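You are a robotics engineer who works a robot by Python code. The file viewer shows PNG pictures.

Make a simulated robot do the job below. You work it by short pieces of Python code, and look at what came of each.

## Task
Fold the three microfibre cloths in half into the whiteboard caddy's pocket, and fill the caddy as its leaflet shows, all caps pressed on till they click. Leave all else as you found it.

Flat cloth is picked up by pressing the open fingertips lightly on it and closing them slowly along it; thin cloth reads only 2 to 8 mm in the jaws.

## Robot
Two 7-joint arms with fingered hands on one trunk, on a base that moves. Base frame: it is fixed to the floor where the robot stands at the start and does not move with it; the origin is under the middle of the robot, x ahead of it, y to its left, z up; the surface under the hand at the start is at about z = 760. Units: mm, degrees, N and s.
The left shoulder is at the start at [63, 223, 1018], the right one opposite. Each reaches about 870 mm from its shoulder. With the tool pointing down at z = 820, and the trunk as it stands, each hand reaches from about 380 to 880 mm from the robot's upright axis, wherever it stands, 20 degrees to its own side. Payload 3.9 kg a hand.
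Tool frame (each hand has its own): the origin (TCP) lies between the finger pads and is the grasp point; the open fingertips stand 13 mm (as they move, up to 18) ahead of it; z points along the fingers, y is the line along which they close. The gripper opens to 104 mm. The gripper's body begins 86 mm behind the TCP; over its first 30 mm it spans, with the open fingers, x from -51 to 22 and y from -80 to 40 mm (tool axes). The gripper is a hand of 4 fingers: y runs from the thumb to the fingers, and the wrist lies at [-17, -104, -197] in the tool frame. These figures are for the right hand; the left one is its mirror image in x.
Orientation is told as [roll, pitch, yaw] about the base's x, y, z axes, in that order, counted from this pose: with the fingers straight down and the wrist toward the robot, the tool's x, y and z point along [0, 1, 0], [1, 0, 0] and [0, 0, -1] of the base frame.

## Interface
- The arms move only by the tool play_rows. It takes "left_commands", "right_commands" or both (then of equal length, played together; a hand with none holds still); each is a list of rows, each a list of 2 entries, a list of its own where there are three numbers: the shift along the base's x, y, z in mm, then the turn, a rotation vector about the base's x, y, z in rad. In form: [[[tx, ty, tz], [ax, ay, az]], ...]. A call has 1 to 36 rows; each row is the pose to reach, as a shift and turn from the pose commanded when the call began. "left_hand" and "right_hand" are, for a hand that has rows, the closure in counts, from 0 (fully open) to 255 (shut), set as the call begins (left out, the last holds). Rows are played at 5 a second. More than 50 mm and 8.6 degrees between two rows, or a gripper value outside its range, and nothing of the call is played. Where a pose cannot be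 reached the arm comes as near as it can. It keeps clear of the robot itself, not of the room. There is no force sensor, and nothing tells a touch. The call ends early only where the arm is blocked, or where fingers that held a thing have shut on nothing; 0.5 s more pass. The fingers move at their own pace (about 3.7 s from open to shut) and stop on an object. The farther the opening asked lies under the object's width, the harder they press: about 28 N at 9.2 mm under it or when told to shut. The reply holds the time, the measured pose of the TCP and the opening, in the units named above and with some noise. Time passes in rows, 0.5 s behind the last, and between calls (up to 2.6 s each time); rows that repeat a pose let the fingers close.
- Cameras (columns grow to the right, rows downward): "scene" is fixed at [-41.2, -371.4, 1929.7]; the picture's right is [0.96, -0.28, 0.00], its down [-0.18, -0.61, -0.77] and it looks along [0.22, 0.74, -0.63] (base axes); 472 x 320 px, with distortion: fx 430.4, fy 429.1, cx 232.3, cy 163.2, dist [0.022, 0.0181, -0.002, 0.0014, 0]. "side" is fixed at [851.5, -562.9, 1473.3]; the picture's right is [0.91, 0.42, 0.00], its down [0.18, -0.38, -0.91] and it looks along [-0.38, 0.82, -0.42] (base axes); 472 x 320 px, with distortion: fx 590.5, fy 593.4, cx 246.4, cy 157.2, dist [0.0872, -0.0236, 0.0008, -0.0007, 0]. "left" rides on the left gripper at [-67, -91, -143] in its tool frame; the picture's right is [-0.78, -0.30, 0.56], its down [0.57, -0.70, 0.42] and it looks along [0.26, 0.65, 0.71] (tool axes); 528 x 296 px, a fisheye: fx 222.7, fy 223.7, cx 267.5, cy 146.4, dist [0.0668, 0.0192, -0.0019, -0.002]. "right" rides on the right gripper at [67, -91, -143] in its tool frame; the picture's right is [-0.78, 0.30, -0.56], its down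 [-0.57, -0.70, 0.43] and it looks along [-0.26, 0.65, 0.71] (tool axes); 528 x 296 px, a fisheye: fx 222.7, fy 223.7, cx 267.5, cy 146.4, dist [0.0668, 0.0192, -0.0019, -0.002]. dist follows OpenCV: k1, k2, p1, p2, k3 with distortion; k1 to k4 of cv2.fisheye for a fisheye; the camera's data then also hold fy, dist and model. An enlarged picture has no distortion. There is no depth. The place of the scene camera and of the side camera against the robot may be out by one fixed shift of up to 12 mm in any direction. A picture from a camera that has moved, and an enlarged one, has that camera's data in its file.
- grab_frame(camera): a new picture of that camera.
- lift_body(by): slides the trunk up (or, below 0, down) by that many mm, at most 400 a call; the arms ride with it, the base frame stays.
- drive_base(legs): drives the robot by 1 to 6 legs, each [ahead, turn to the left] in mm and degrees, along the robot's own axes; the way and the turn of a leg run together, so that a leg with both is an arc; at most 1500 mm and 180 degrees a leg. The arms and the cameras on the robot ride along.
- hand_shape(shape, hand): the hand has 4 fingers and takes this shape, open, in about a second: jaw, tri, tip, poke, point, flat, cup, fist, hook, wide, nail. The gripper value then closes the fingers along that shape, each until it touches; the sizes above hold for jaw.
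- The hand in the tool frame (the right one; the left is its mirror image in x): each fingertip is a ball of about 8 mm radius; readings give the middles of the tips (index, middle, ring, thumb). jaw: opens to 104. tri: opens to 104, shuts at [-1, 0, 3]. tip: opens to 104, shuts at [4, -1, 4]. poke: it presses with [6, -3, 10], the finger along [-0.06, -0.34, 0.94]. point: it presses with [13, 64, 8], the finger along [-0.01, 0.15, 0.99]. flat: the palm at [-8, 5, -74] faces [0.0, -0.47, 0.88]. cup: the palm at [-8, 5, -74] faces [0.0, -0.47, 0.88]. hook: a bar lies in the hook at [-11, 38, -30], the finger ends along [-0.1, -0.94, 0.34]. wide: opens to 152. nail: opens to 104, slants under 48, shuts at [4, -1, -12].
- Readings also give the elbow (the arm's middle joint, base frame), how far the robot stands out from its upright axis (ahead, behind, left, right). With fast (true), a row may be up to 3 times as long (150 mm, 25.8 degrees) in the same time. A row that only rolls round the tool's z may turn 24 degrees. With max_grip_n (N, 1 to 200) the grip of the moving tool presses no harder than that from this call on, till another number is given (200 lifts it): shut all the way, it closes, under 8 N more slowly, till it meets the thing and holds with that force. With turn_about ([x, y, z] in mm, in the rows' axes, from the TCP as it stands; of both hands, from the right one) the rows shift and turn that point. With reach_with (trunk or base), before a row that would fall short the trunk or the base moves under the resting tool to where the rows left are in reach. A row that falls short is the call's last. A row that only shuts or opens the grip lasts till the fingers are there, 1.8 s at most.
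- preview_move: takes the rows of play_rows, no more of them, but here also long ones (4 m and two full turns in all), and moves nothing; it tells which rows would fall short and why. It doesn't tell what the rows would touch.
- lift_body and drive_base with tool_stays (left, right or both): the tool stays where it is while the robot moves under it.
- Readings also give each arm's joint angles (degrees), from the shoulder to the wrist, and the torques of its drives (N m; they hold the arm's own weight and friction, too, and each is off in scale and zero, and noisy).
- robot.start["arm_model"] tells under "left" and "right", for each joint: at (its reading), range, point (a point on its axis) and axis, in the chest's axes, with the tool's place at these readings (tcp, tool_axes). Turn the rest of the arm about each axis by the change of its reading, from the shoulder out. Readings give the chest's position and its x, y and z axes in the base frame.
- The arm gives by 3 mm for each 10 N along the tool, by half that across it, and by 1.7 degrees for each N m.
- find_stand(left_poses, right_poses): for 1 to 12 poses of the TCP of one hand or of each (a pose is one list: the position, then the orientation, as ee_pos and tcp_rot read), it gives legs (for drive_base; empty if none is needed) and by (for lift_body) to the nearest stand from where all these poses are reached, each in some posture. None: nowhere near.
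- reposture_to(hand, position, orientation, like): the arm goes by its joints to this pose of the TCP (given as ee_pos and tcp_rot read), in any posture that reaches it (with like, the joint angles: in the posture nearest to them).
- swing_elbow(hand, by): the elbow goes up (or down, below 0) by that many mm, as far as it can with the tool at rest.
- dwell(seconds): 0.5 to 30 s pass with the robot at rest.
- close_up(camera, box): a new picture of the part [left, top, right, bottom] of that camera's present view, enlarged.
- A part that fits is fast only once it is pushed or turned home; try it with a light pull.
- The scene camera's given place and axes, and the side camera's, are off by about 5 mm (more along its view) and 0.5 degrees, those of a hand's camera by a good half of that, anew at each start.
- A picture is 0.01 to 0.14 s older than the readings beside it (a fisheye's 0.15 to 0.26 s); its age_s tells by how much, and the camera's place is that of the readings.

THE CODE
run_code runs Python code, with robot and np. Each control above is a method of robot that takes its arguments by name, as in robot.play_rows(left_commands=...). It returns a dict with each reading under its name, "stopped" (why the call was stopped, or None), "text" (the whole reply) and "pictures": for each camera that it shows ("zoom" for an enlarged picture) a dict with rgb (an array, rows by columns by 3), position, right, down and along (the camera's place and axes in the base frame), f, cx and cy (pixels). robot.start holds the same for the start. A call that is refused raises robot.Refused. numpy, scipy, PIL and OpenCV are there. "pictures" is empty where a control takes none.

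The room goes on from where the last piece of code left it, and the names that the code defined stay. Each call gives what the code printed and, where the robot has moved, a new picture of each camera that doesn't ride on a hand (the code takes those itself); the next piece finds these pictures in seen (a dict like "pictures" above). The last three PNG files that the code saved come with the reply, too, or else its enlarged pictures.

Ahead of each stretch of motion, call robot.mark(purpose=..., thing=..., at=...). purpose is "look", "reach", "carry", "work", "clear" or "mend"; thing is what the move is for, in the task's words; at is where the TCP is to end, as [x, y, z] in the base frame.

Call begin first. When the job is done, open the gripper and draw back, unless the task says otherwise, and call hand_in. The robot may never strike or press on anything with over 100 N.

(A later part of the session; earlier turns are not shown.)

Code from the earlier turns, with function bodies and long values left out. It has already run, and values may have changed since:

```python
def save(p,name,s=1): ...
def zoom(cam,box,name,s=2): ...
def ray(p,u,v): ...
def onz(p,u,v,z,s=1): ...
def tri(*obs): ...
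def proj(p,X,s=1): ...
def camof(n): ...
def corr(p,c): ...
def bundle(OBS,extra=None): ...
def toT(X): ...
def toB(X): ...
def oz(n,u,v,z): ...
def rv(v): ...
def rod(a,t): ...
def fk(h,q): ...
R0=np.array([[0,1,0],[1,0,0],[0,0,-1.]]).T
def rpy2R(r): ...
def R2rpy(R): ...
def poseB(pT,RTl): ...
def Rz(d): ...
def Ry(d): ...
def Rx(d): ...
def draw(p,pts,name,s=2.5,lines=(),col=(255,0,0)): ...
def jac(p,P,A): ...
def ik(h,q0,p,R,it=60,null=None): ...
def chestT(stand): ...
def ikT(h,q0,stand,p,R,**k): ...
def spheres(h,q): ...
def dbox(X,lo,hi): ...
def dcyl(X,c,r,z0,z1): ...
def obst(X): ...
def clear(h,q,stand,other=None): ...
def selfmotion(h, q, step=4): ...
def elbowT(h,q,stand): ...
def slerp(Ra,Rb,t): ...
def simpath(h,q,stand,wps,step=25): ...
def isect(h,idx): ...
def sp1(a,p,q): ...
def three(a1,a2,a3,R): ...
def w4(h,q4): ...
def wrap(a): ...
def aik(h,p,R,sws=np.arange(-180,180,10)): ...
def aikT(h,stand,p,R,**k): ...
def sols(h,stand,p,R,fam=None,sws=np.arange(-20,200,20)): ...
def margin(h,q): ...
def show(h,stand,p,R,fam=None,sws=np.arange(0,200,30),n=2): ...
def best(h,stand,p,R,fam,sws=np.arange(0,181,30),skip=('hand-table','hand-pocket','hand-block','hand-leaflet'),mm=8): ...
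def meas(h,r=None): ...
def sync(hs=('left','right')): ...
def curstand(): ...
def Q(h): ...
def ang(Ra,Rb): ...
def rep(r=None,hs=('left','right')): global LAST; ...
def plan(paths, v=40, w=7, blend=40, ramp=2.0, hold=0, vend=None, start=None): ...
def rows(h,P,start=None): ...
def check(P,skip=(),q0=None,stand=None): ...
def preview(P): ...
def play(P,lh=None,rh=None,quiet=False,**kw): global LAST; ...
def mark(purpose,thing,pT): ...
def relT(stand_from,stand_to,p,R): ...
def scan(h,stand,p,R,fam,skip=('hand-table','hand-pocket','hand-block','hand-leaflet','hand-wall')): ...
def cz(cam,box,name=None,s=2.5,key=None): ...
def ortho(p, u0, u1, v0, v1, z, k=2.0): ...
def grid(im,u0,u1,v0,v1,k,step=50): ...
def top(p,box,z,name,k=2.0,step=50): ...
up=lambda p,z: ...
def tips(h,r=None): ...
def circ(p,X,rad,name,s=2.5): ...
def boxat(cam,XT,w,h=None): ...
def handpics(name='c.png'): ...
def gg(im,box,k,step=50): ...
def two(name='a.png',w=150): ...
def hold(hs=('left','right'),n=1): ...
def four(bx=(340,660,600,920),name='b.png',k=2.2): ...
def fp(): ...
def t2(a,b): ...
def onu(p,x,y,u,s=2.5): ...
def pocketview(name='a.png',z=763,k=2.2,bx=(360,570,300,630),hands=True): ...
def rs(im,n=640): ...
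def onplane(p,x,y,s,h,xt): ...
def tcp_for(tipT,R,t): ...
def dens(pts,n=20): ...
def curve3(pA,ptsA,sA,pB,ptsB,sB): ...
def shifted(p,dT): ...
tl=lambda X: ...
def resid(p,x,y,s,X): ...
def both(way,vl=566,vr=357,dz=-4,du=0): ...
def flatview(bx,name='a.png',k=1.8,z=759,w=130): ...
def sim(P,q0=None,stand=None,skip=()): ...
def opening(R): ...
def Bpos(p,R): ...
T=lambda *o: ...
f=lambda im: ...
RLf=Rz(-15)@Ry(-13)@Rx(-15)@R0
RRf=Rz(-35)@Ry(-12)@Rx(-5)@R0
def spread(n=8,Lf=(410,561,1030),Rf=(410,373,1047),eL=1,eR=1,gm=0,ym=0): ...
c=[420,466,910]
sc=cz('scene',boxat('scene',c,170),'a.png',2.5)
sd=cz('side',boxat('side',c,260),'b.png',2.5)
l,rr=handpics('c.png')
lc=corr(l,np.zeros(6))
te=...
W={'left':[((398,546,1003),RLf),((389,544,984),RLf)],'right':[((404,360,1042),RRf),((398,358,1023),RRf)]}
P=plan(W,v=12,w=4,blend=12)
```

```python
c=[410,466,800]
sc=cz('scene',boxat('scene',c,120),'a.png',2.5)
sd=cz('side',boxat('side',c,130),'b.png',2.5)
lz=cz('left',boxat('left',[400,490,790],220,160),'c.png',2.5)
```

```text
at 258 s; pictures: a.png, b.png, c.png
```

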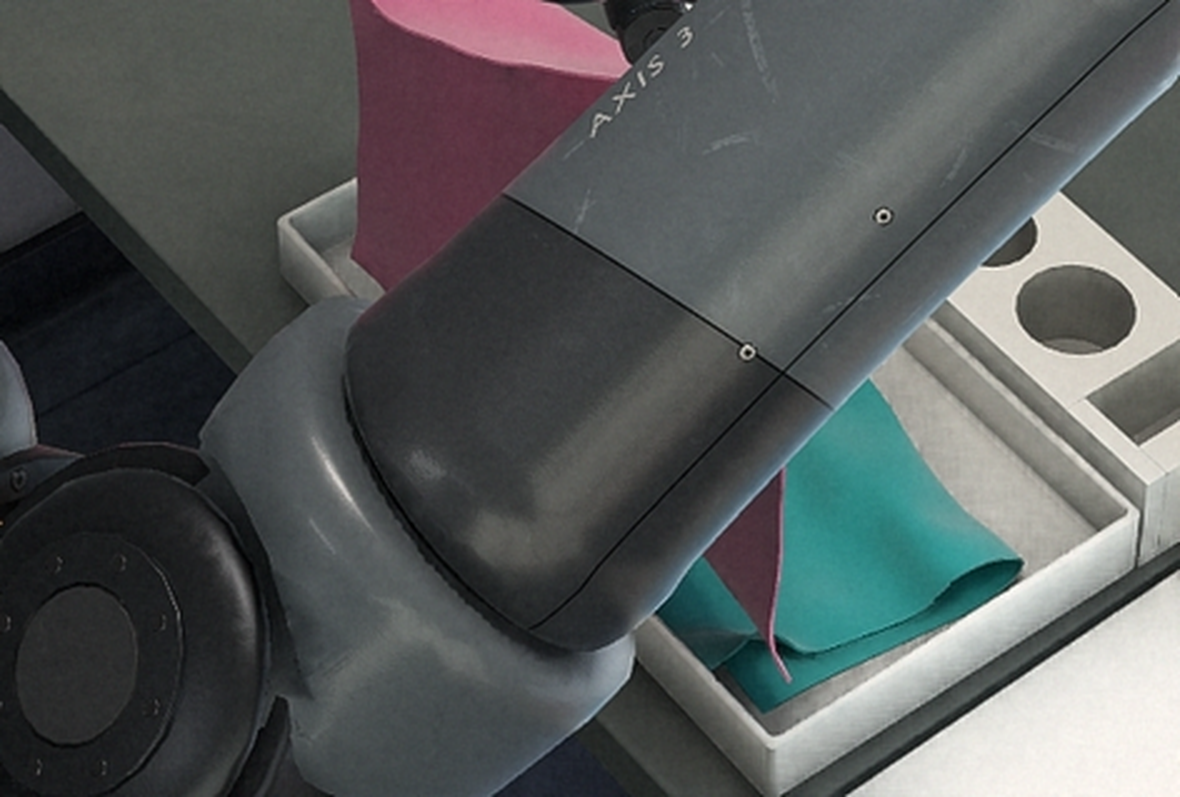

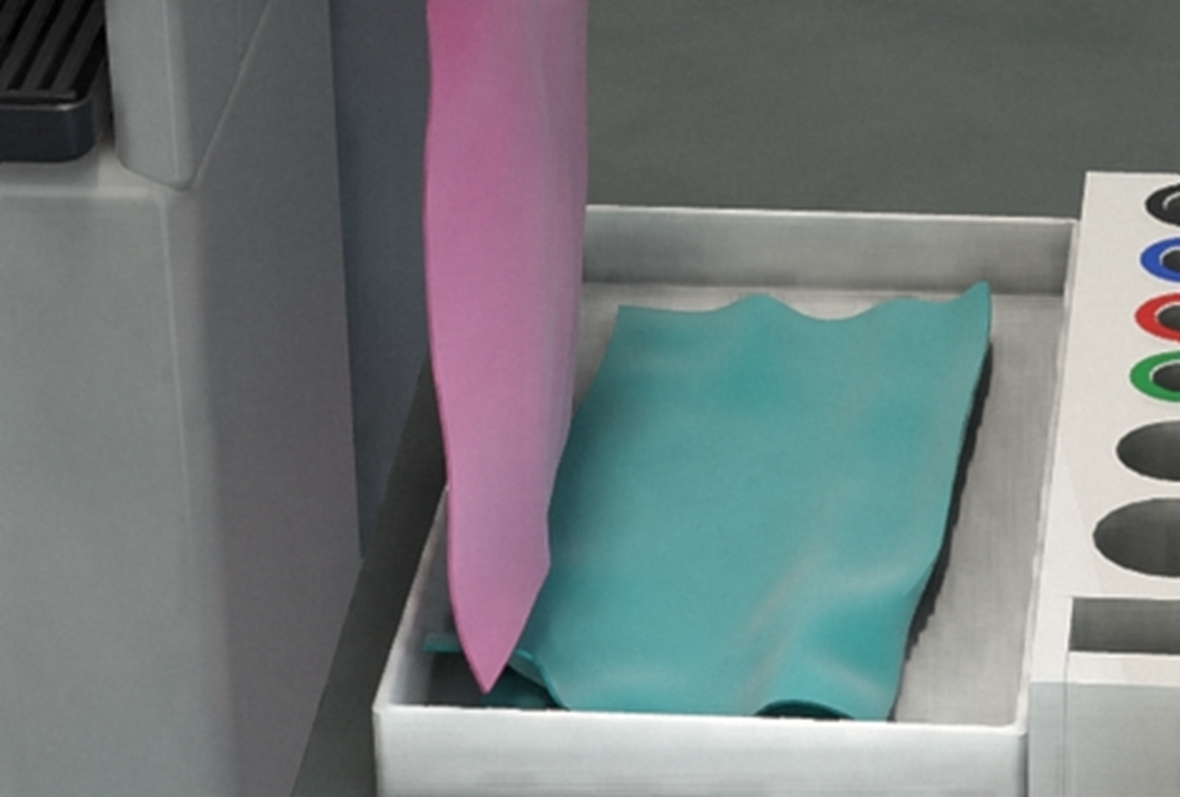

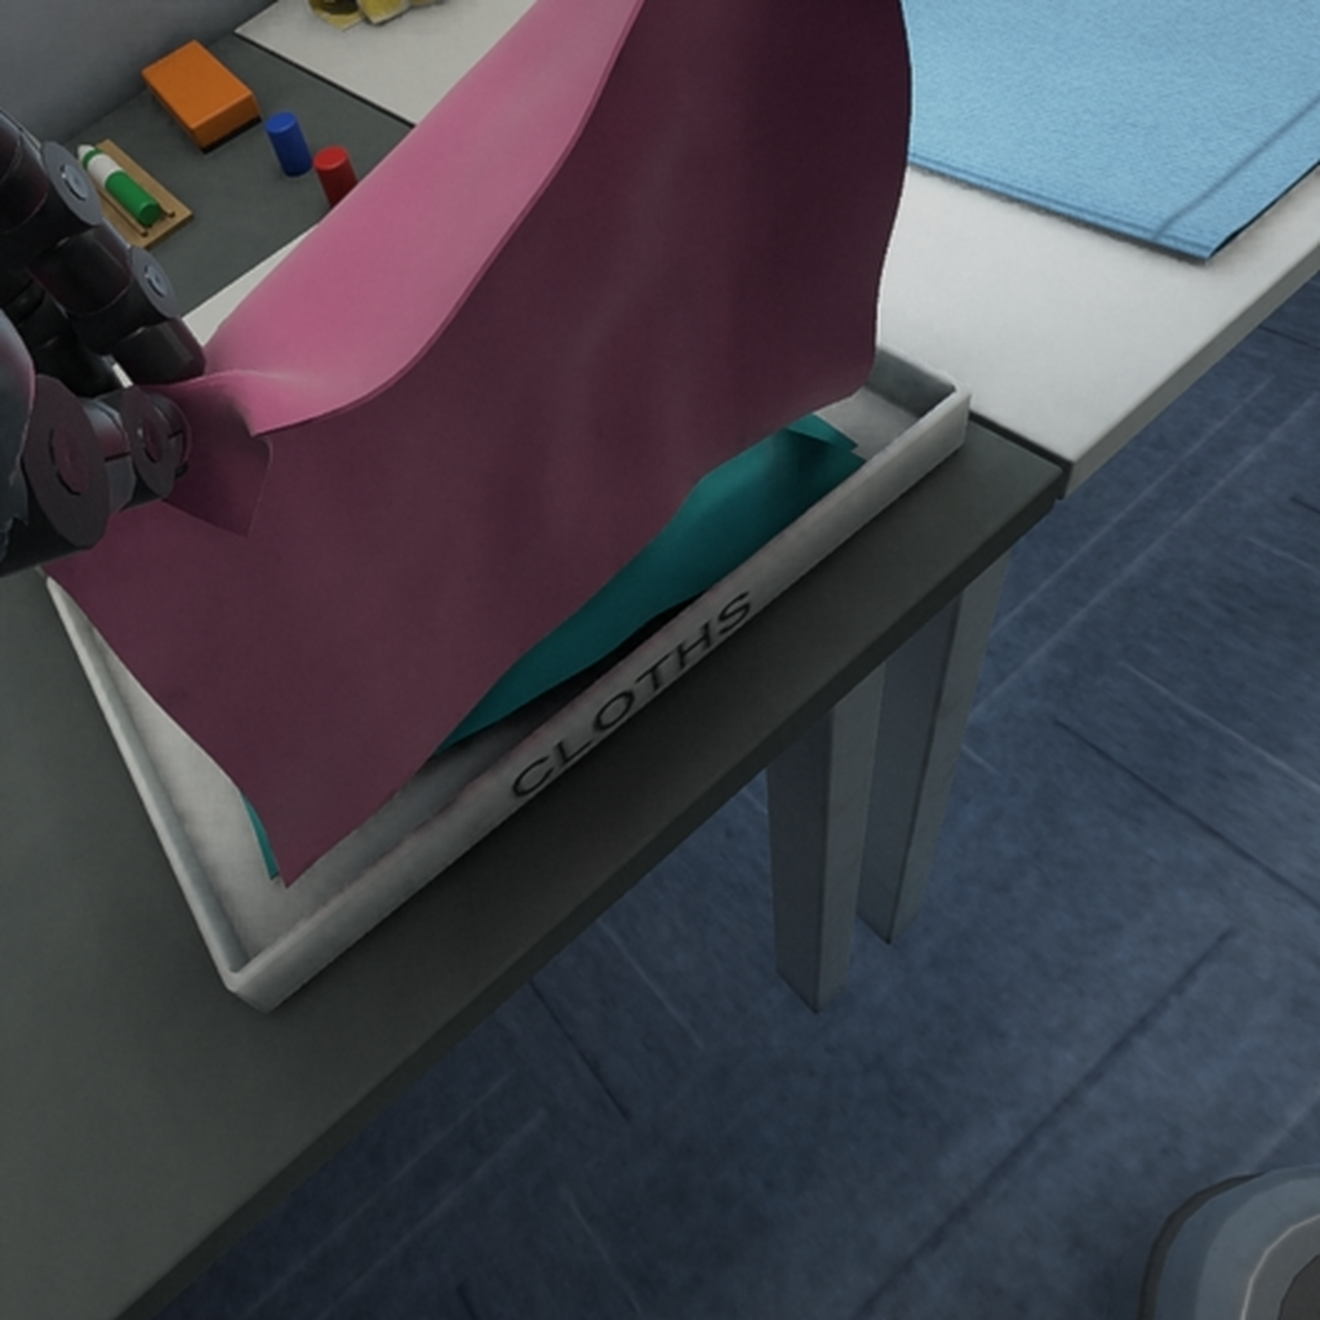

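```python
print('RB',T((sd,487,692,2.5),(sc,790,681,2.5)),T((sd,487,692,2.5),(lz,868,386,2.5)))
print('LB',T((sc,352,256,2.5),(lz,287,886,2.5)))
print('kink',T((sd,550,565,2.5),(lz,698,482,2.5)))
for z in(770,780,790): print(z,onz(lz,287,886,z,2.5),onz(sc,352,256,z,2.5))
for px in[(400,790),(513,664),(620,570),(698,482),(790,425)]: print(px,[onz(lz,*px,z,2.5) for z in(775,785)])
print('rim',onz(lz,232,982,786,2.5),onz(lz,968,392,786,2.5),onz(sc,278,220,786,2.5),onz(sc,772,745,786,2.5),onz(sd,374,708,786,2.5))
print('teal corners',onz(lz,272,880,763,2.5),onz(sd,620,305,763,2.5),onz(sc,763,712,762,2.5))
print('dogear', onu(lz,247,536,385,2.5))
```

```text
RB (array([397. , 339.2, 781. ]), [0.1, 0.1]) (array([397.4, 335.8, 783. ]), [0.1, 0.1])
LB (array([395.5, 592.7, 778. ]), [1.1, 1.1])
kink (array([407.1, 402.5, 783.7]), [1.3, 1.3])
770 [148.5 700.2 770. ] [145.  704.6 770. ]
780 [145.2 697.5 780. ] [143.3 695.3 780. ]
790 [142.  694.9 790. ] [141.7 686.  790. ]
(400, 790) [array([164.2, 656.3, 775. ]), array([160.5, 654.9, 785. ])]
(513, 664) [array([191.5, 608.1, 775. ]), array([187. , 608.1, 785. ])]
(620, 570) [array([211.1, 562.6, 775. ]), array([206. , 563.9, 785. ])]
(698, 482) [array([232.9, 524.3, 775. ]), array([227.1, 526.7, 785. ])]
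(790, 425) [array([242.6, 486.5, 775. ]), array([236.6, 490.1, 785. ])]
rim [123.6 717.4 786. ] [227.3 438.7 786. ] [119.9 715.3 786. ] [226.2 436.5 786. ] [223.3 437.2 786. ]
teal corners [153.5 706.7 763. ] [149.5 707.2 763. ] [233.  467.3 762. ]
dogear [385.  543.9 946.1]
at 258 s; pictures: none, as the robot has not moved
```

```python
RL1=Rz(-15)@Ry(-6)@Rx(-15)@R0
W={'left':[((390,544,978),RLf,8),((395,544,972),RLf,8),((403,544,960),RLf,10),((441,544,928),RLf),((528,544,855),RL1)],
   'right':[((398,359,1013),RRf),((404,359,1007),RRf),((412,359,995),RRf),((450,359,963),RRf),((532,359,890),RRf)]}
P=plan(W,v=16,w=4,blend=10); check(P)
if preview(P):
    mark('work','pink cloth',(528,544,855)); play(P)
```

```text
sim left rows 16 err 0.1 margin 7 q [ 43.  30. -45.  97.  50. -58.  26.] el [104. 767. 966.] [(48, 'cam-ocam', 15), (60, 'cam-owrist', 10), (63, 'elbow-disp', 0), (65, 'hand-ocam', 1)]
  sim right rows 16 err 0.1 margin 14 q [ 111.   51. -119.  101. -108.   85.  -55.] el [ 370.  178. 1275.] [(48, 'cam-ocam', 15), (60, 'wrist-ocam', 10), (65, 'cam-ohand', 1), (149, 'hand-block', 15)]
  preview: every row is in reach
t 261.9 stopped: None stand [ -56.7  360.8   21.1 1131.8]
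  NOTE ["left joints allow a turn about the tool's z of: [90.0, -50.0]", "right joints allow a turn about the tool's z of: [260.0, -80.0]"]
  left [528.5 543.8 855.5] rpy [-15.   -6.  -15.1] err [ 0.5 -0.2  0.5] 0.1 w 6.5 q [ 44.  30. -45.  97.  50. -58.  25.] el [105. 767. 965.] [(48, 'cam-ocam'), (107, 'hand-block')]
  right [532.3 357.4 889.3] rpy [ -5.1 -11.9 -34.9] err [ 0.3 -1.6 -0.7] 0.2 w 0.0 q [ 111.   51. -119.  101. -108.   85.  -55.] el [ 370.  176. 1275.] [(48, 'cam-ocam'), (148, 'hand-block')]
at 262 s; pictures: scene, side
```

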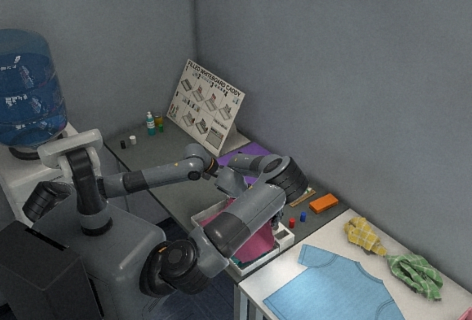

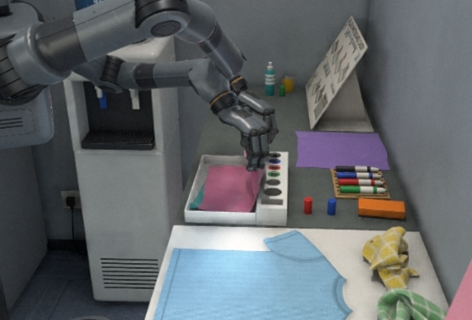

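```python
c=[465,466,800]
sc=cz('scene',boxat('scene',c,130),'a.png',2.5)
sd=cz('side',boxat('side',c,140),'b.png',2.5)
l,rr=handpics('c.png')
```

```text
at 262 s; pictures: a.png, b.png, c.png
```

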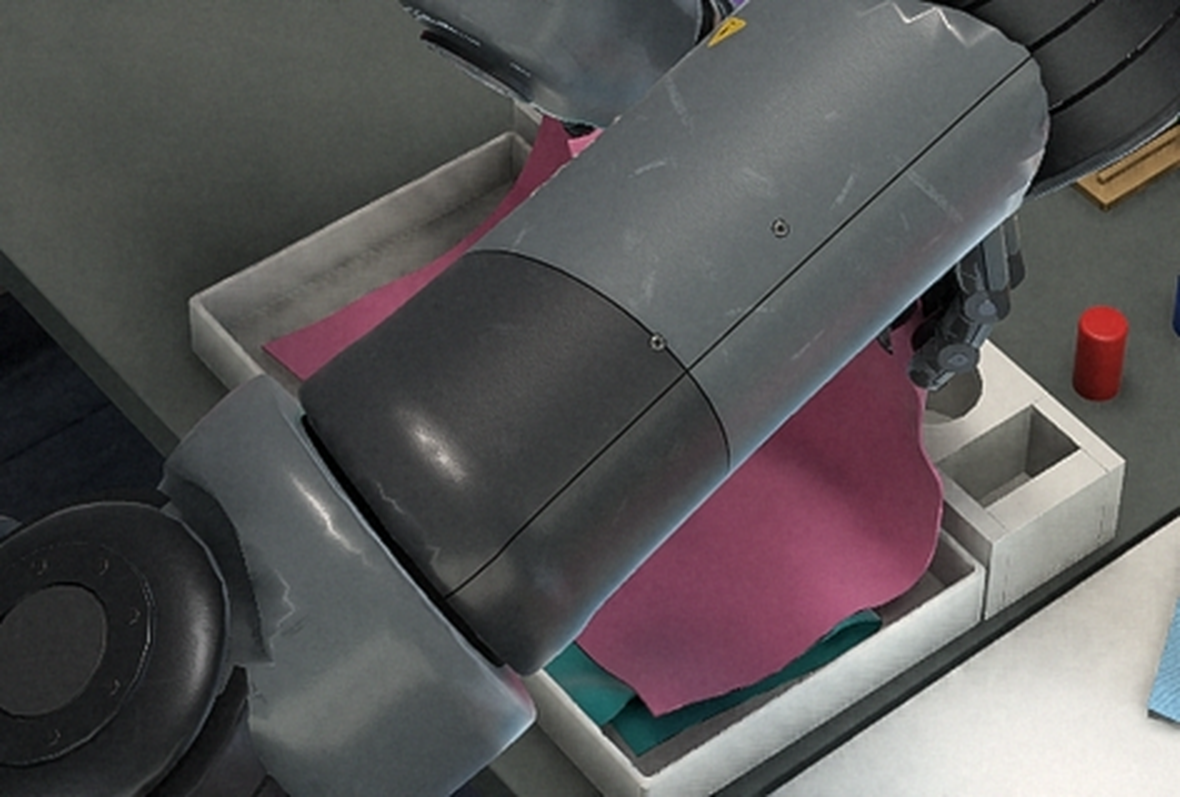

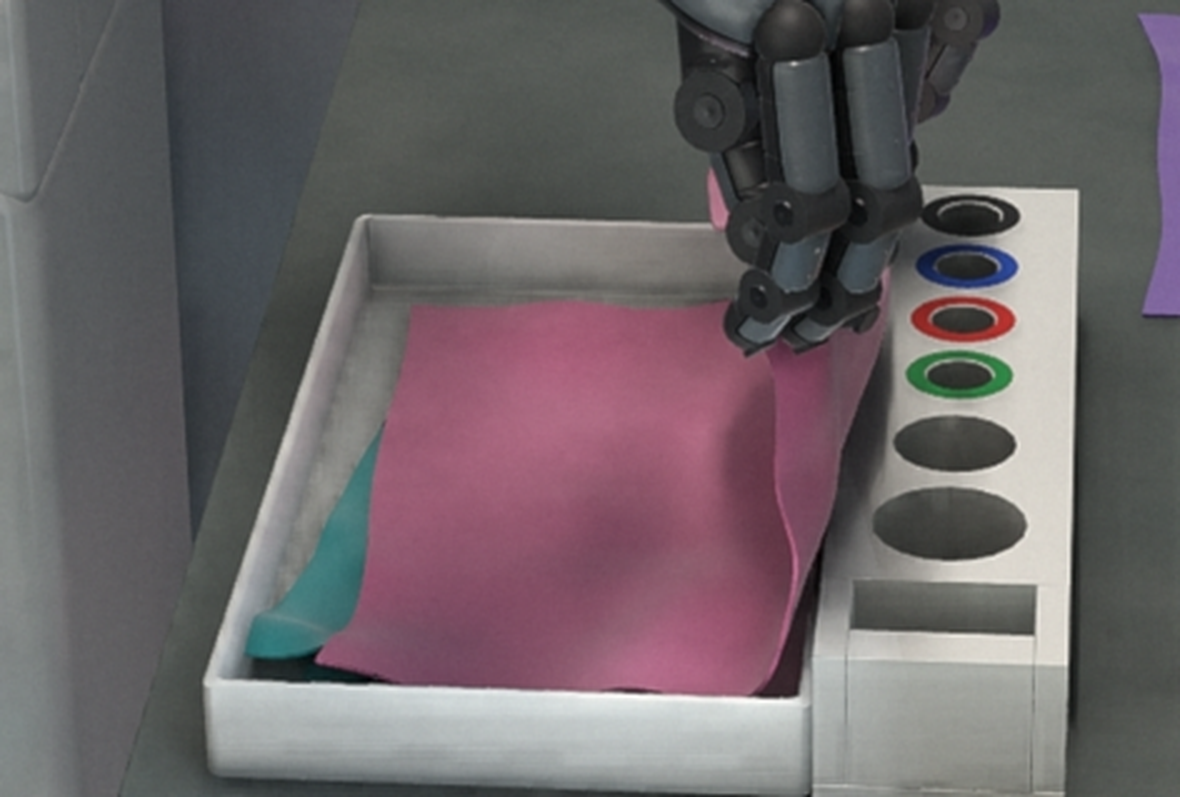

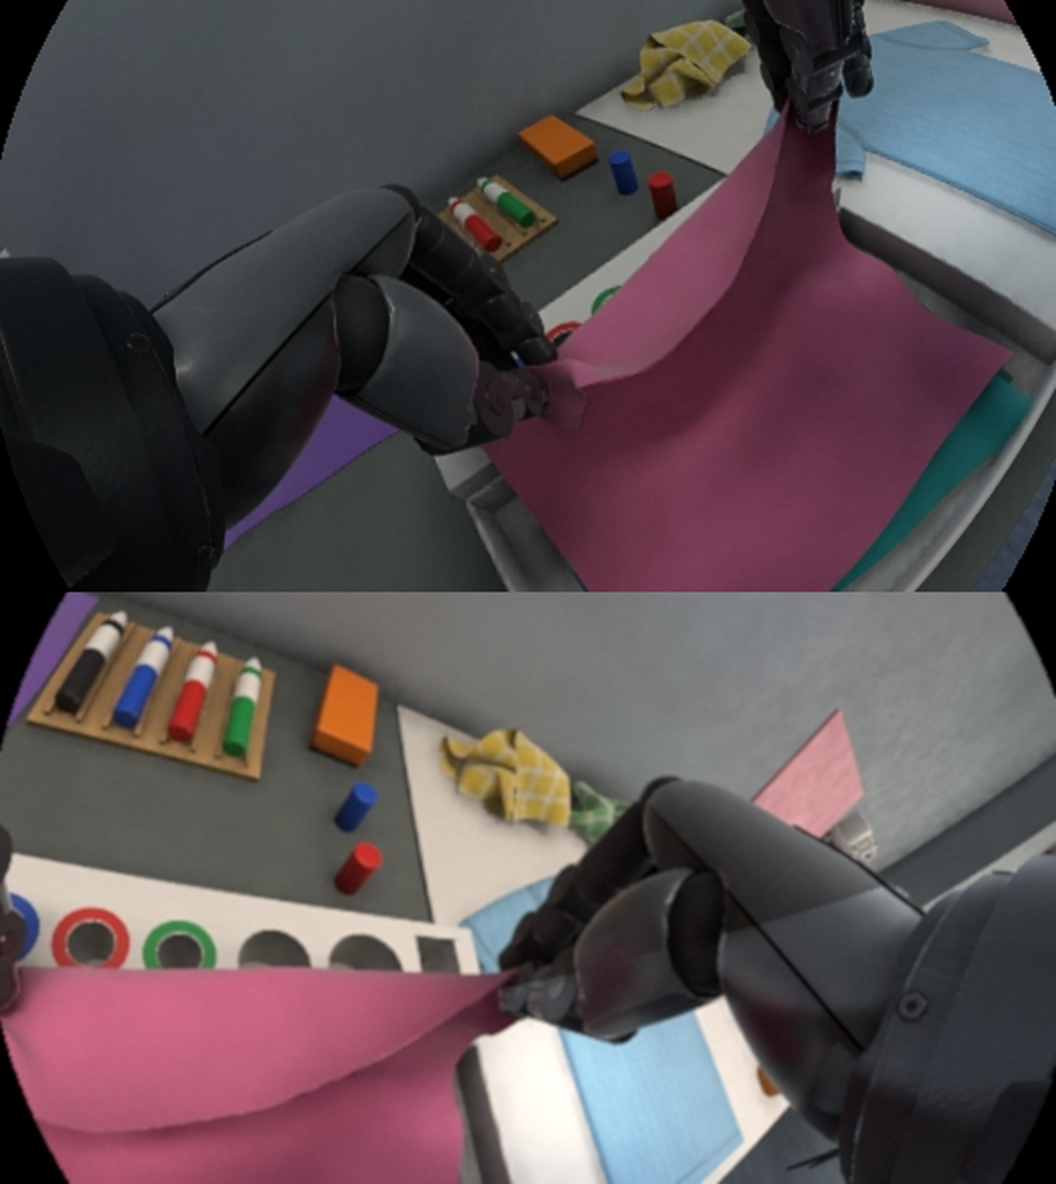

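```python
print([toT(onz(sd,*p,z,2.5)).round(0) for p,z in[((413,305),763),((380,440),765),((362,600),768),((317,660),772)]])
for aL,yL,aR,yR in[(-20,-15,12,-35),(-20,-25,12,-35),(-20,-25,18,-35),(-20,-15,18,-35),(-25,-30,18,-30),(-20,0,12,-35)]:
    RL2=Rz(yL)@Ry(-aL)@Rx(-15)@R0; RR2=Rz(yR)@Ry(-aR)@Rx(-5)@R0
    W={'left':[((484,544,831),slerp(RL1,RL2,.6)),((444,544,812),RL2,10),((447,544,791),RL2,7)],
       'right':[((482,359,844),slerp(RRf,RR2,.6)),((437,359,804),RR2),((428,359,791),RR2)]}
    P=plan(W,v=16,w=4.5,blend=8); print(aL,yL,aR,yR); check(P,skip=('hand-pocket','hand-block','hand-table'))
```

```text
[array([397., 602., 763.]), array([397., 504., 765.]), array([404., 400., 768.]), array([396., 359., 772.])]
-20 -15 12 -35
  sim left rows 15 err 0.1 margin 35 q [ 45.  30. -50.  95.  58. -78.  31.] el [112. 764. 970.] [(9, 'cam-ocap', 8), (25, 'cam-ocam', 3), (119, 'elbow-disp', 2), (139, 'elbow-jug', 1)]
  sim right rows 15 err 0.1 margin 27 q [ 102.   39. -120.  109. -112.   88.  -32.] el [ 386.  228. 1220.] [(9, 'cap-ocam', 8), (25, 'cam-ocam', 3), (187, 'wrist-chest', 14), (206, 'elbow-chest', 8)]
-20 -25 12 -35
  sim left rows 15 err 0.1 margin 35 q [ 48.  29. -51.  92.  64. -78.  20.] el [123. 762. 979.] [(15, 'cam-ocap', 9), (29, 'cam-ocam', 3), (119, 'elbow-disp', 1), (138, 'elbow-jug', 1)]
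  sim right rows 15 err 0.1 margin 27 q [ 102.   39. -120.  109. -112.   88.  -32.] el [ 386.  228. 1220.] [(15, 'cap-ocam', 9), (29, 'cam-ocam', 3), (187, 'wrist-chest', 14), (206, 'elbow-chest', 8)]
-20 -25 18 -35
  sim left rows 15 err 0.1 margin 35 q [ 48.  29. -51.  92.  64. -78.  20.] el [123. 762. 979.] [(9, 'cam-ocap', 7), (28, 'cam-ocam', 3), (119, 'elbow-disp', 1), (138, 'elbow-jug', 1)]
  sim right rows 15 err 0.1 margin 22 q [ 101.   34. -121.  107. -113.   93.  -28.] el [ 384.  252. 1211.] [(9, 'cap-ocam', 7), (28, 'cam-ocam', 3), (177, 'wrist-chest', 14), (201, 'elbow-chest', 8)]
-20 -15 18 -35
  sim left rows 15 err 0.1 margin 35 q [ 45.  30. -50.  95.  58. -78.  31.] el [112. 764. 970.] [(3, 'cam-ocap', 7), (27, 'cam-ocam', 2), (119, 'elbow-disp', 2), (139, 'elbow-jug', 1)]
  sim right rows 15 err 0.1 margin 22 q [ 101.   34. -121.  107. -113.   93.  -28.] el [ 384.  252. 1211.] [(3, 'cap-ocam', 7), (27, 'cam-ocam', 2), (177, 'wrist-chest', 14), (201, 'elbow-chest', 8)]
-25 -30 18 -30
  sim left rows 15 err 0.1 margin 31 q [ 53.  27. -53.  86.  68. -82.  15.] el [143. 750. 992.] [(20, 'cam-ocap', 6), (27, 'cam-ocam', 3), (120, 'elbow-disp', 0), (139, 'elbow-jug', 0)]
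  sim right rows 15 err 0.1 margin 23 q [ 102.   35. -122.  110. -116.   92.  -29.] el [ 384.  249. 1215.] [(20, 'cap-ocam', 6), (27, 'cam-ocam', 3), (164, 'wrist-chest', 14), (202, 'elbow-chest', 7)]
-20 0 12 -35
  sim left rows 15 err 0.1 margin 34 q [ 41.  29. -49.  99.  49. -79.  47.] el [ 98. 761. 954.] [(2, 'cam-ocap', 8), (20, 'cam-ocam', 3), (121, 'elbow-disp', 0), (140, 'elbow-jug', 0)]
  sim right rows 15 err 0.1 margin 27 q [ 102.   39. -120.  109. -112.   88.  -32.] el [ 386.  228. 1220.] [(2, 'cap-ocam', 8), (20, 'cam-ocam', 3), (187, 'wrist-chest', 14), (206, 'elbow-chest', 8)]
at 262 s; pictures: none, as the robot has not moved
```

```python
res=[]
for aL in(-15,-22):
 for yL in(-20,-35):
  for gL in(-15,-25):
   for aR in(5,12):
    for yR in(-35,-22):
     for gR in(-5,5):
      RL2=Rz(yL)@Ry(-aL)@Rx(gL)@R0; RR2=Rz(yR)@Ry(-aR)@Rx(gR)@R0
      W={'left':[((484,544,831),slerp(RL1,RL2,.6)),((444,544,812),RL2,10),((447,544,791),RL2,7)],
       'right':[((482,359,844),slerp(RRf,RR2,.6)),((437,359,804),RR2),((428,359,791),RR2)]}
      P=plan(W,v=16,w=4.5,blend=8); q,er,mg,w=sim(P,skip=('hand-pocket','hand-block','hand-table')); res.append((w,aL,yL,gL,aR,yR,gR,round(mg)))
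for r_ in sorted(res,reverse=True)[:40]: print(r_)
```

```text
((45, 'cam-ocam'), -15, -35, -25, 5, -35, 5, 27)
((44, 'cam-ocam'), -15, -35, -25, 5, -22, 5, 22)
((44, 'cam-ocam'), -15, -35, -25, 5, -35, -5, 28)
((42, 'cam-ocam'), -15, -35, -15, 5, -35, 5, 27)
((42, 'cam-ocam'), -15, -35, -25, 12, -35, 5, 26)
((42, 'cam-ocam'), -15, -35, -25, 5, -22, -5, 26)
((41, 'cam-ocam'), -15, -20, -25, 5, -22, 5, 22)
((41, 'cam-ocam'), -15, -20, -25, 5, -35, 5, 27)
((41, 'cam-ocam'), -15, -35, -15, 5, -22, 5, 22)
((41, 'cam-ocam'), -15, -35, -25, 12, -22, 5, 22)
((41, 'cam-ocam'), -15, -35, -25, 12, -35, -5, 27)
((41, 'cam-ocam'), -22, -35, -25, 5, -22, 5, 22)
((41, 'cam-ocam'), -22, -35, -25, 5, -35, 5, 27)
((40, 'cam-ocam'), -15, -20, -25, 5, -35, -5, 28)
((40, 'cam-ocam'), -15, -35, -15, 5, -35, -5, 28)
((40, 'cam-ocam'), -15, -35, -25, 12, -22, -5, 25)
((40, 'cam-ocam'), -22, -35, -25, 5, -35, -5, 28)
((38, 'cam-ocam'), -15, -20, -25, 12, -22, 5, 22)
((38, 'cam-ocam'), -15, -20, -25, 12, -35, 5, 26)
((38, 'cam-ocam'), -15, -20, -25, 5, -22, -5, 26)
((38, 'cam-ocam'), -15, -35, -15, 12, -22, 5, 22)
((38, 'cam-ocam'), -15, -35, -15, 12, -35, 5, 26)
((38, 'cam-ocam'), -15, -35, -15, 5, -22, -5, 26)
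((38, 'cam-ocam'), -22, -35, -25, 12, -22, 5, 22)
((38, 'cam-ocam'), -22, -35, -25, 12, -35, 5, 26)
((38, 'cam-ocam'), -22, -35, -25, 5, -22, -5, 26)
((37, 'cam-ocam'), -15, -20, -25, 12, -35, -5, 27)
((37, 'cam-ocam'), -22, -20, -25, 5, -22, 5, 22)
((37, 'cam-ocam'), -22, -20, -25, 5, -35, 5, 27)
((37, 'cam-ocam'), -22, -35, -25, 12, -35, -5, 27)
((36, 'cam-ocam'), -22, -35, -15, 5, -22, 5, 22)
((36, 'cam-ocam'), -22, -35, -25, 12, -22, -5, 25)
((35, 'cam-ocam'), -15, -20, -15, 5, -22, 5, 22)
((35, 'cam-ocam'), -15, -20, -25, 12, -22, -5, 25)
((35, 'cam-ocam'), -15, -35, -15, 12, -22, -5, 25)
((35, 'cam-ocam'), -22, -20, -25, 5, -35, -5, 28)
((35, 'cam-ocam'), -22, -35, -15, 5, -35, 5, 27)
((34, 'cam-ocam'), -15, -20, -15, 5, -35, 5, 27)
((34, 'cam-ocam'), -22, -20, -25, 12, -22, 5, 22)
((34, 'cam-ocam'), -22, -20, -25, 12, -35, 5, 26)
at 262 s; pictures: none, as the robot has not moved
```

```python
RL2=Rz(-20)@Ry(18)@Rx(-22)@R0; RR2=Rz(-30)@Ry(-6)@Rx(0)@R0
W={'left':[((484,545,833),slerp(RL1,RL2,.6)),((445,545,814),RL2)],
   'right':[((482,360,844),slerp(RRf,RR2,.6)),((437,360,804),RR2)]}
P=plan(W,v=16,w=4.5,blend=8); check(P,skip=('hand-pocket','hand-block','hand-table'))
if preview(P):
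    mark('work','pink cloth',(445,545,814)); play(P)
```

```text
sim left rows 10 err 0.1 margin 38 q [ 45.  31. -46.  96.  67. -77.  26.] el [107. 772. 974.] [(36, 'cam-ocam', 2), (64, 'cam-ocap', 9), (115, 'elbow-disp', 7), (134, 'elbow-jug', 7)]
  sim right rows 10 err 0.1 margin 27 q [ 104.   48. -120.  116. -117.   80.  -35.] el [ 383.  185. 1242.] [(36, 'cam-ocam', 2), (64, 'cap-ocam', 9), (183, 'wrist-chest', 9), (210, 'elbow-chest', 0)]
  preview: every row is in reach
t 264.3 stopped: None stand [ -56.6  360.8   21.1 1131.6]
  NOTE ["left joints allow a turn about the tool's z of: [80.0, -60.0]", "right joints allow a turn about the tool's z of: [250.0, -100.0]"]
  left [445.3 545.6 814.1] rpy [-22.2  18.1 -20. ] err [0.3 0.6 0.1] 0.2 w 5.7 q [ 45.  31. -46.  96.  67. -77.  26.] el [108. 772. 973.] [(66, 'cam-ocap'), (71, 'hand-pocket')]
  right [436.9 358.9 804. ] rpy [ -0.2  -5.9 -29.9] err [-0.1 -1.1  0. ] 0.2 w 0.0 q [ 105.   48. -121.  116. -116.   79.  -35.] el [ 381.  186. 1244.] [(66, 'cap-ocam'), (77, 'hand-pocket')]
at 264 s; pictures: scene, side
```

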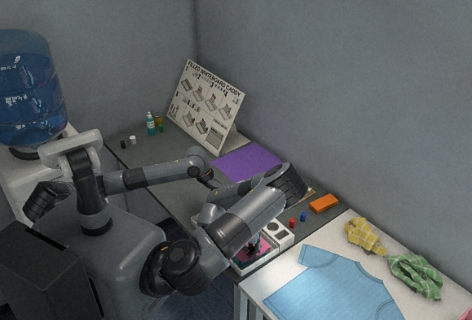

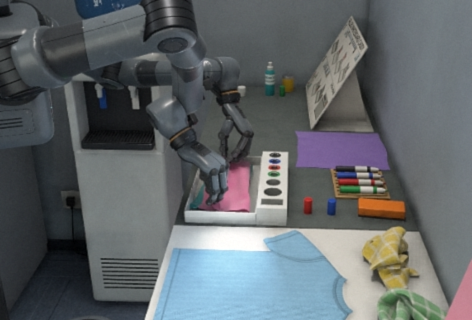

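```python
c=[450,466,790]
sc=cz('scene',boxat('scene',c,130),'a.png',2.5)
sd=cz('side',boxat('side',c,130),'b.png',2.5)
l,rr=handpics('c.png')
```

```text
at 264 s; pictures: a.png, b.png, c.png
```

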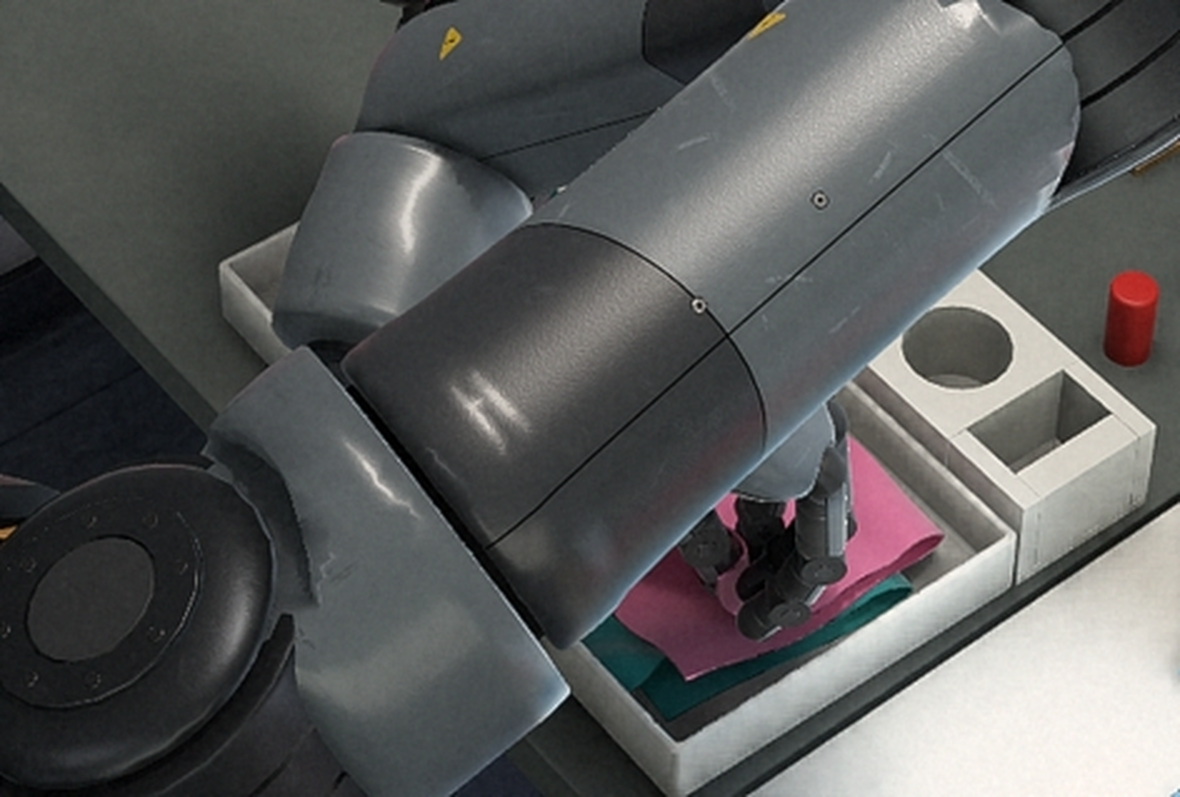

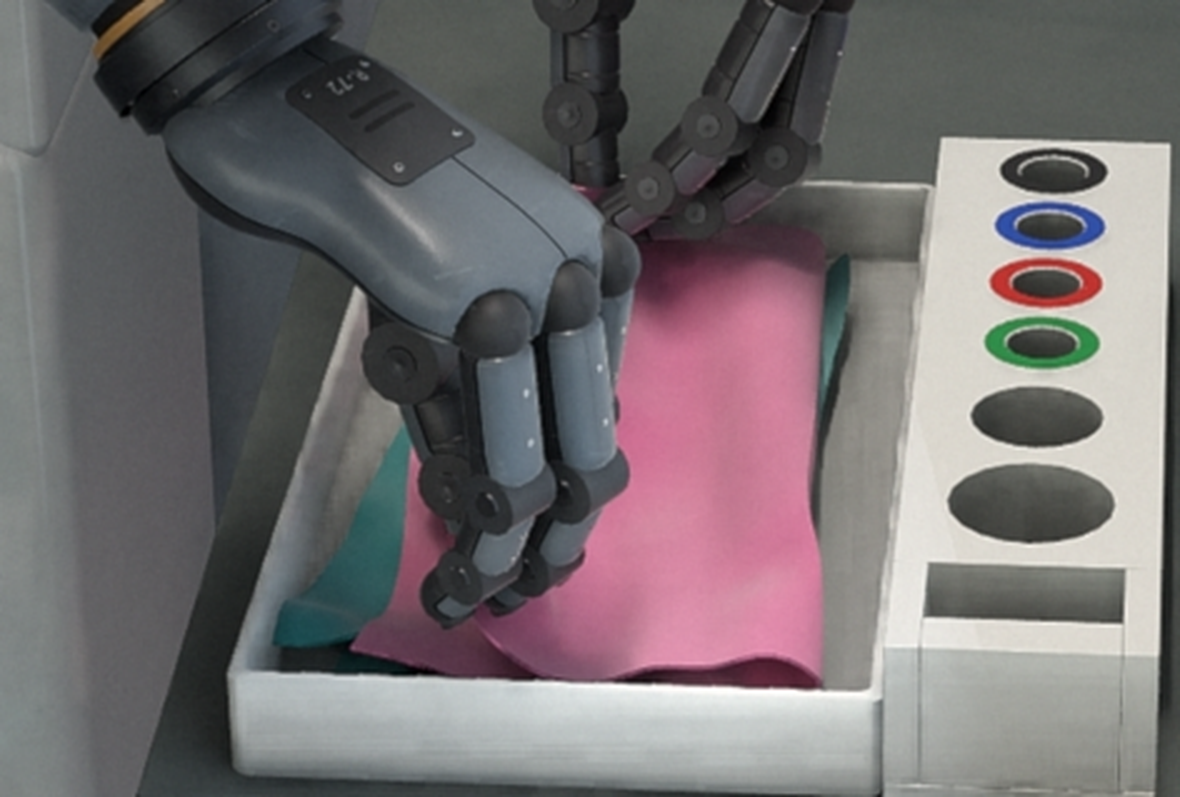

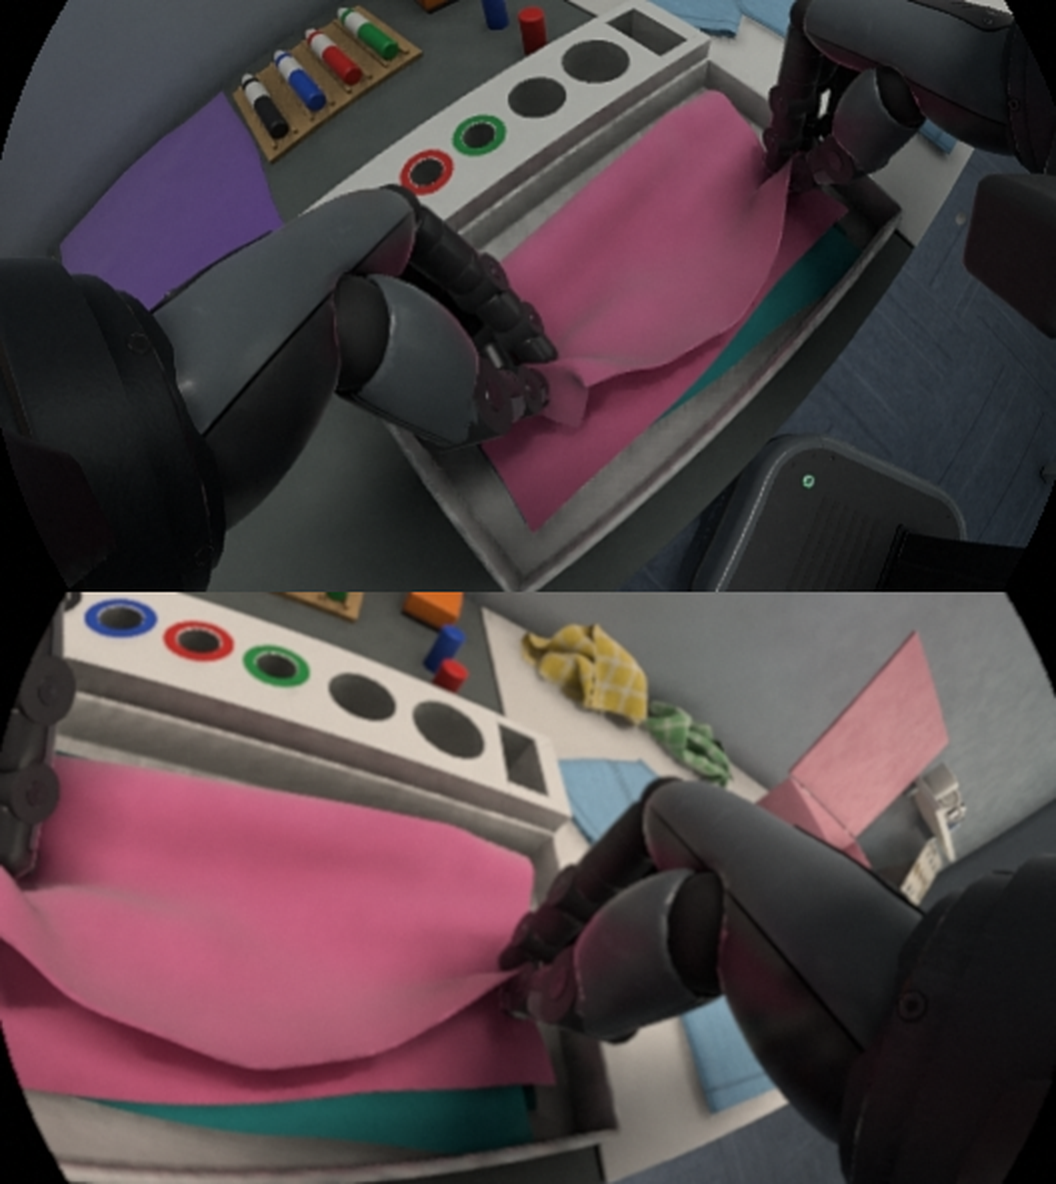

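```python
W={'left':[((450,546,797),RL2)],'right':[((429,360,791),RR2)]}
P=plan(W,v=7,w=4.5); 
mark('work','pink cloth',(450,546,797)); play(P)
pl=np.array([450,546,797.]);pr=np.array([429,360,791.])
P={'left':[(pl+[0,0,z],RL2) for z in(0,0,1,3,6,11,19)],'right':[(pr+[0,0,z],RR2) for z in(0,1,3,6,11,18,27)]}
RLu=Rz(-15)@Ry(-5)@Rx(-15)@R0; RRu=Rz(-15)@Ry(-8)@Rx(5)@R0
P2=plan({'left':[((456,550,850),RL2),((500,620,900),RLu)],'right':[((433,362,850),RR2),((480,410,900),RRu)]},v=28,w=6,blend=25,start={h:P[h][-1] for h in P})
P={h:P[h]+P2[h] for h in P}
check(P,skip=('hand-pocket','hand-block','hand-table'))
if preview(P):
    mark('clear','pink cloth',(500,620,900)); play(P,lh=172,rh=180)
```

```text
t 265.6 stopped: None stand [ -56.6  360.9   21.1 1131.6]
  NOTE ["left joints allow a turn about the tool's z of: [80.0, -130.0]", "right joints allow a turn about the tool's z of: [240.0, -110.0]"]
  left [450.8 546.1 797.7] rpy [-22.2  18.1 -20.1] err [0.8 0.1 0.7] 0.2 w 5.4 q [ 45.  30. -47.  93.  66. -76.  24.] el [109. 766. 970.] [(55, 'hand-pocket'), (56, 'hand-block')]
  right [429.  358.6 790.7] rpy [ -0.2  -5.9 -29.9] err [-0.  -1.4 -0.3] 0.2 w 0.0 q [ 103.   46. -121.  116. -118.   80.  -33.] el [ 384.  193. 1234.] [(64, 'hand-pocket'), (69, 'cap-ocam')]
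  sim left rows 14 err 0.1 margin 35 q [ 41.  40. -36. 104.  61. -64.  20.] el [ 74. 806. 983.] [(64, 'cam-ocam', 5), (81, 'elbow-disp', 13), (95, 'elbow-jug', 13), (179, 'elbow-chest', 0)]
  sim right rows 14 err 0.1 margin 24 q [ 116.   58. -118.  118. -118.   72.  -53.] el [ 355.  148. 1297.] [(64, 'cam-ocam', 5), (175, 'wrist-chest', 0), (407, 'hand-wall', 13), (452, 'elbow-wall', 0)]
  preview: every row is in reach
t 269.6 stopped: None stand [ -56.6  361.    21.1 1131.6]
  NOTE ["left joints allow a turn about the tool's z of: [100.0, -170.0]", "right joints allow a turn about the tool's z of: [270.0, -70.0]"]
  left [500.5 620.1 900.9] rpy [-14.9  -5.  -15. ] err [0.5 0.1 0.9] 0.1 w 33.5 q [ 42.  40. -36. 104.  61. -64.  20.] el [ 74. 807. 986.] [(79, 'elbow-disp'), (94, 'elbow-jug')]
  right [480.2 409.1 900.1] rpy [  4.9  -7.7 -15. ] err [ 0.2 -0.9  0.1] 0.3 w 29.7 q [ 116.   58. -117.  118. -118.   72.  -53.] el [ 355.  145. 1296.] [(94, 'cam-ocam'), (171, 'hand-pocket')]
at 270 s; pictures: scene, side
```

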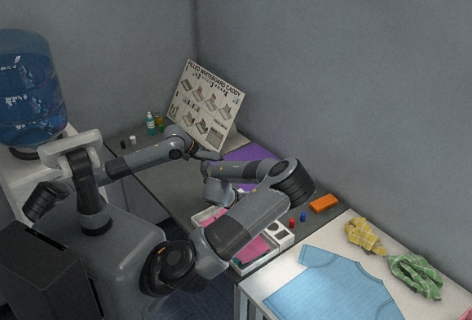

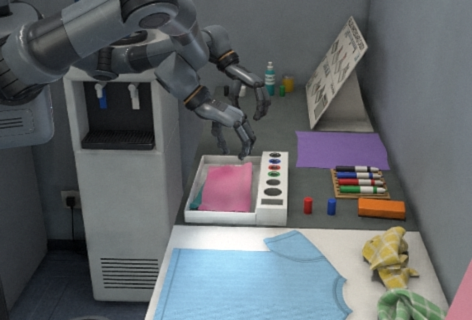

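```python
pocketview('a.png',z=772)
sd=cz('side',boxat('side',[455,466,780],130),'b.png',2.5)
l,rr=handpics('c.png')
```

```text
at 270 s; pictures: a.png, b.png, c.png
```

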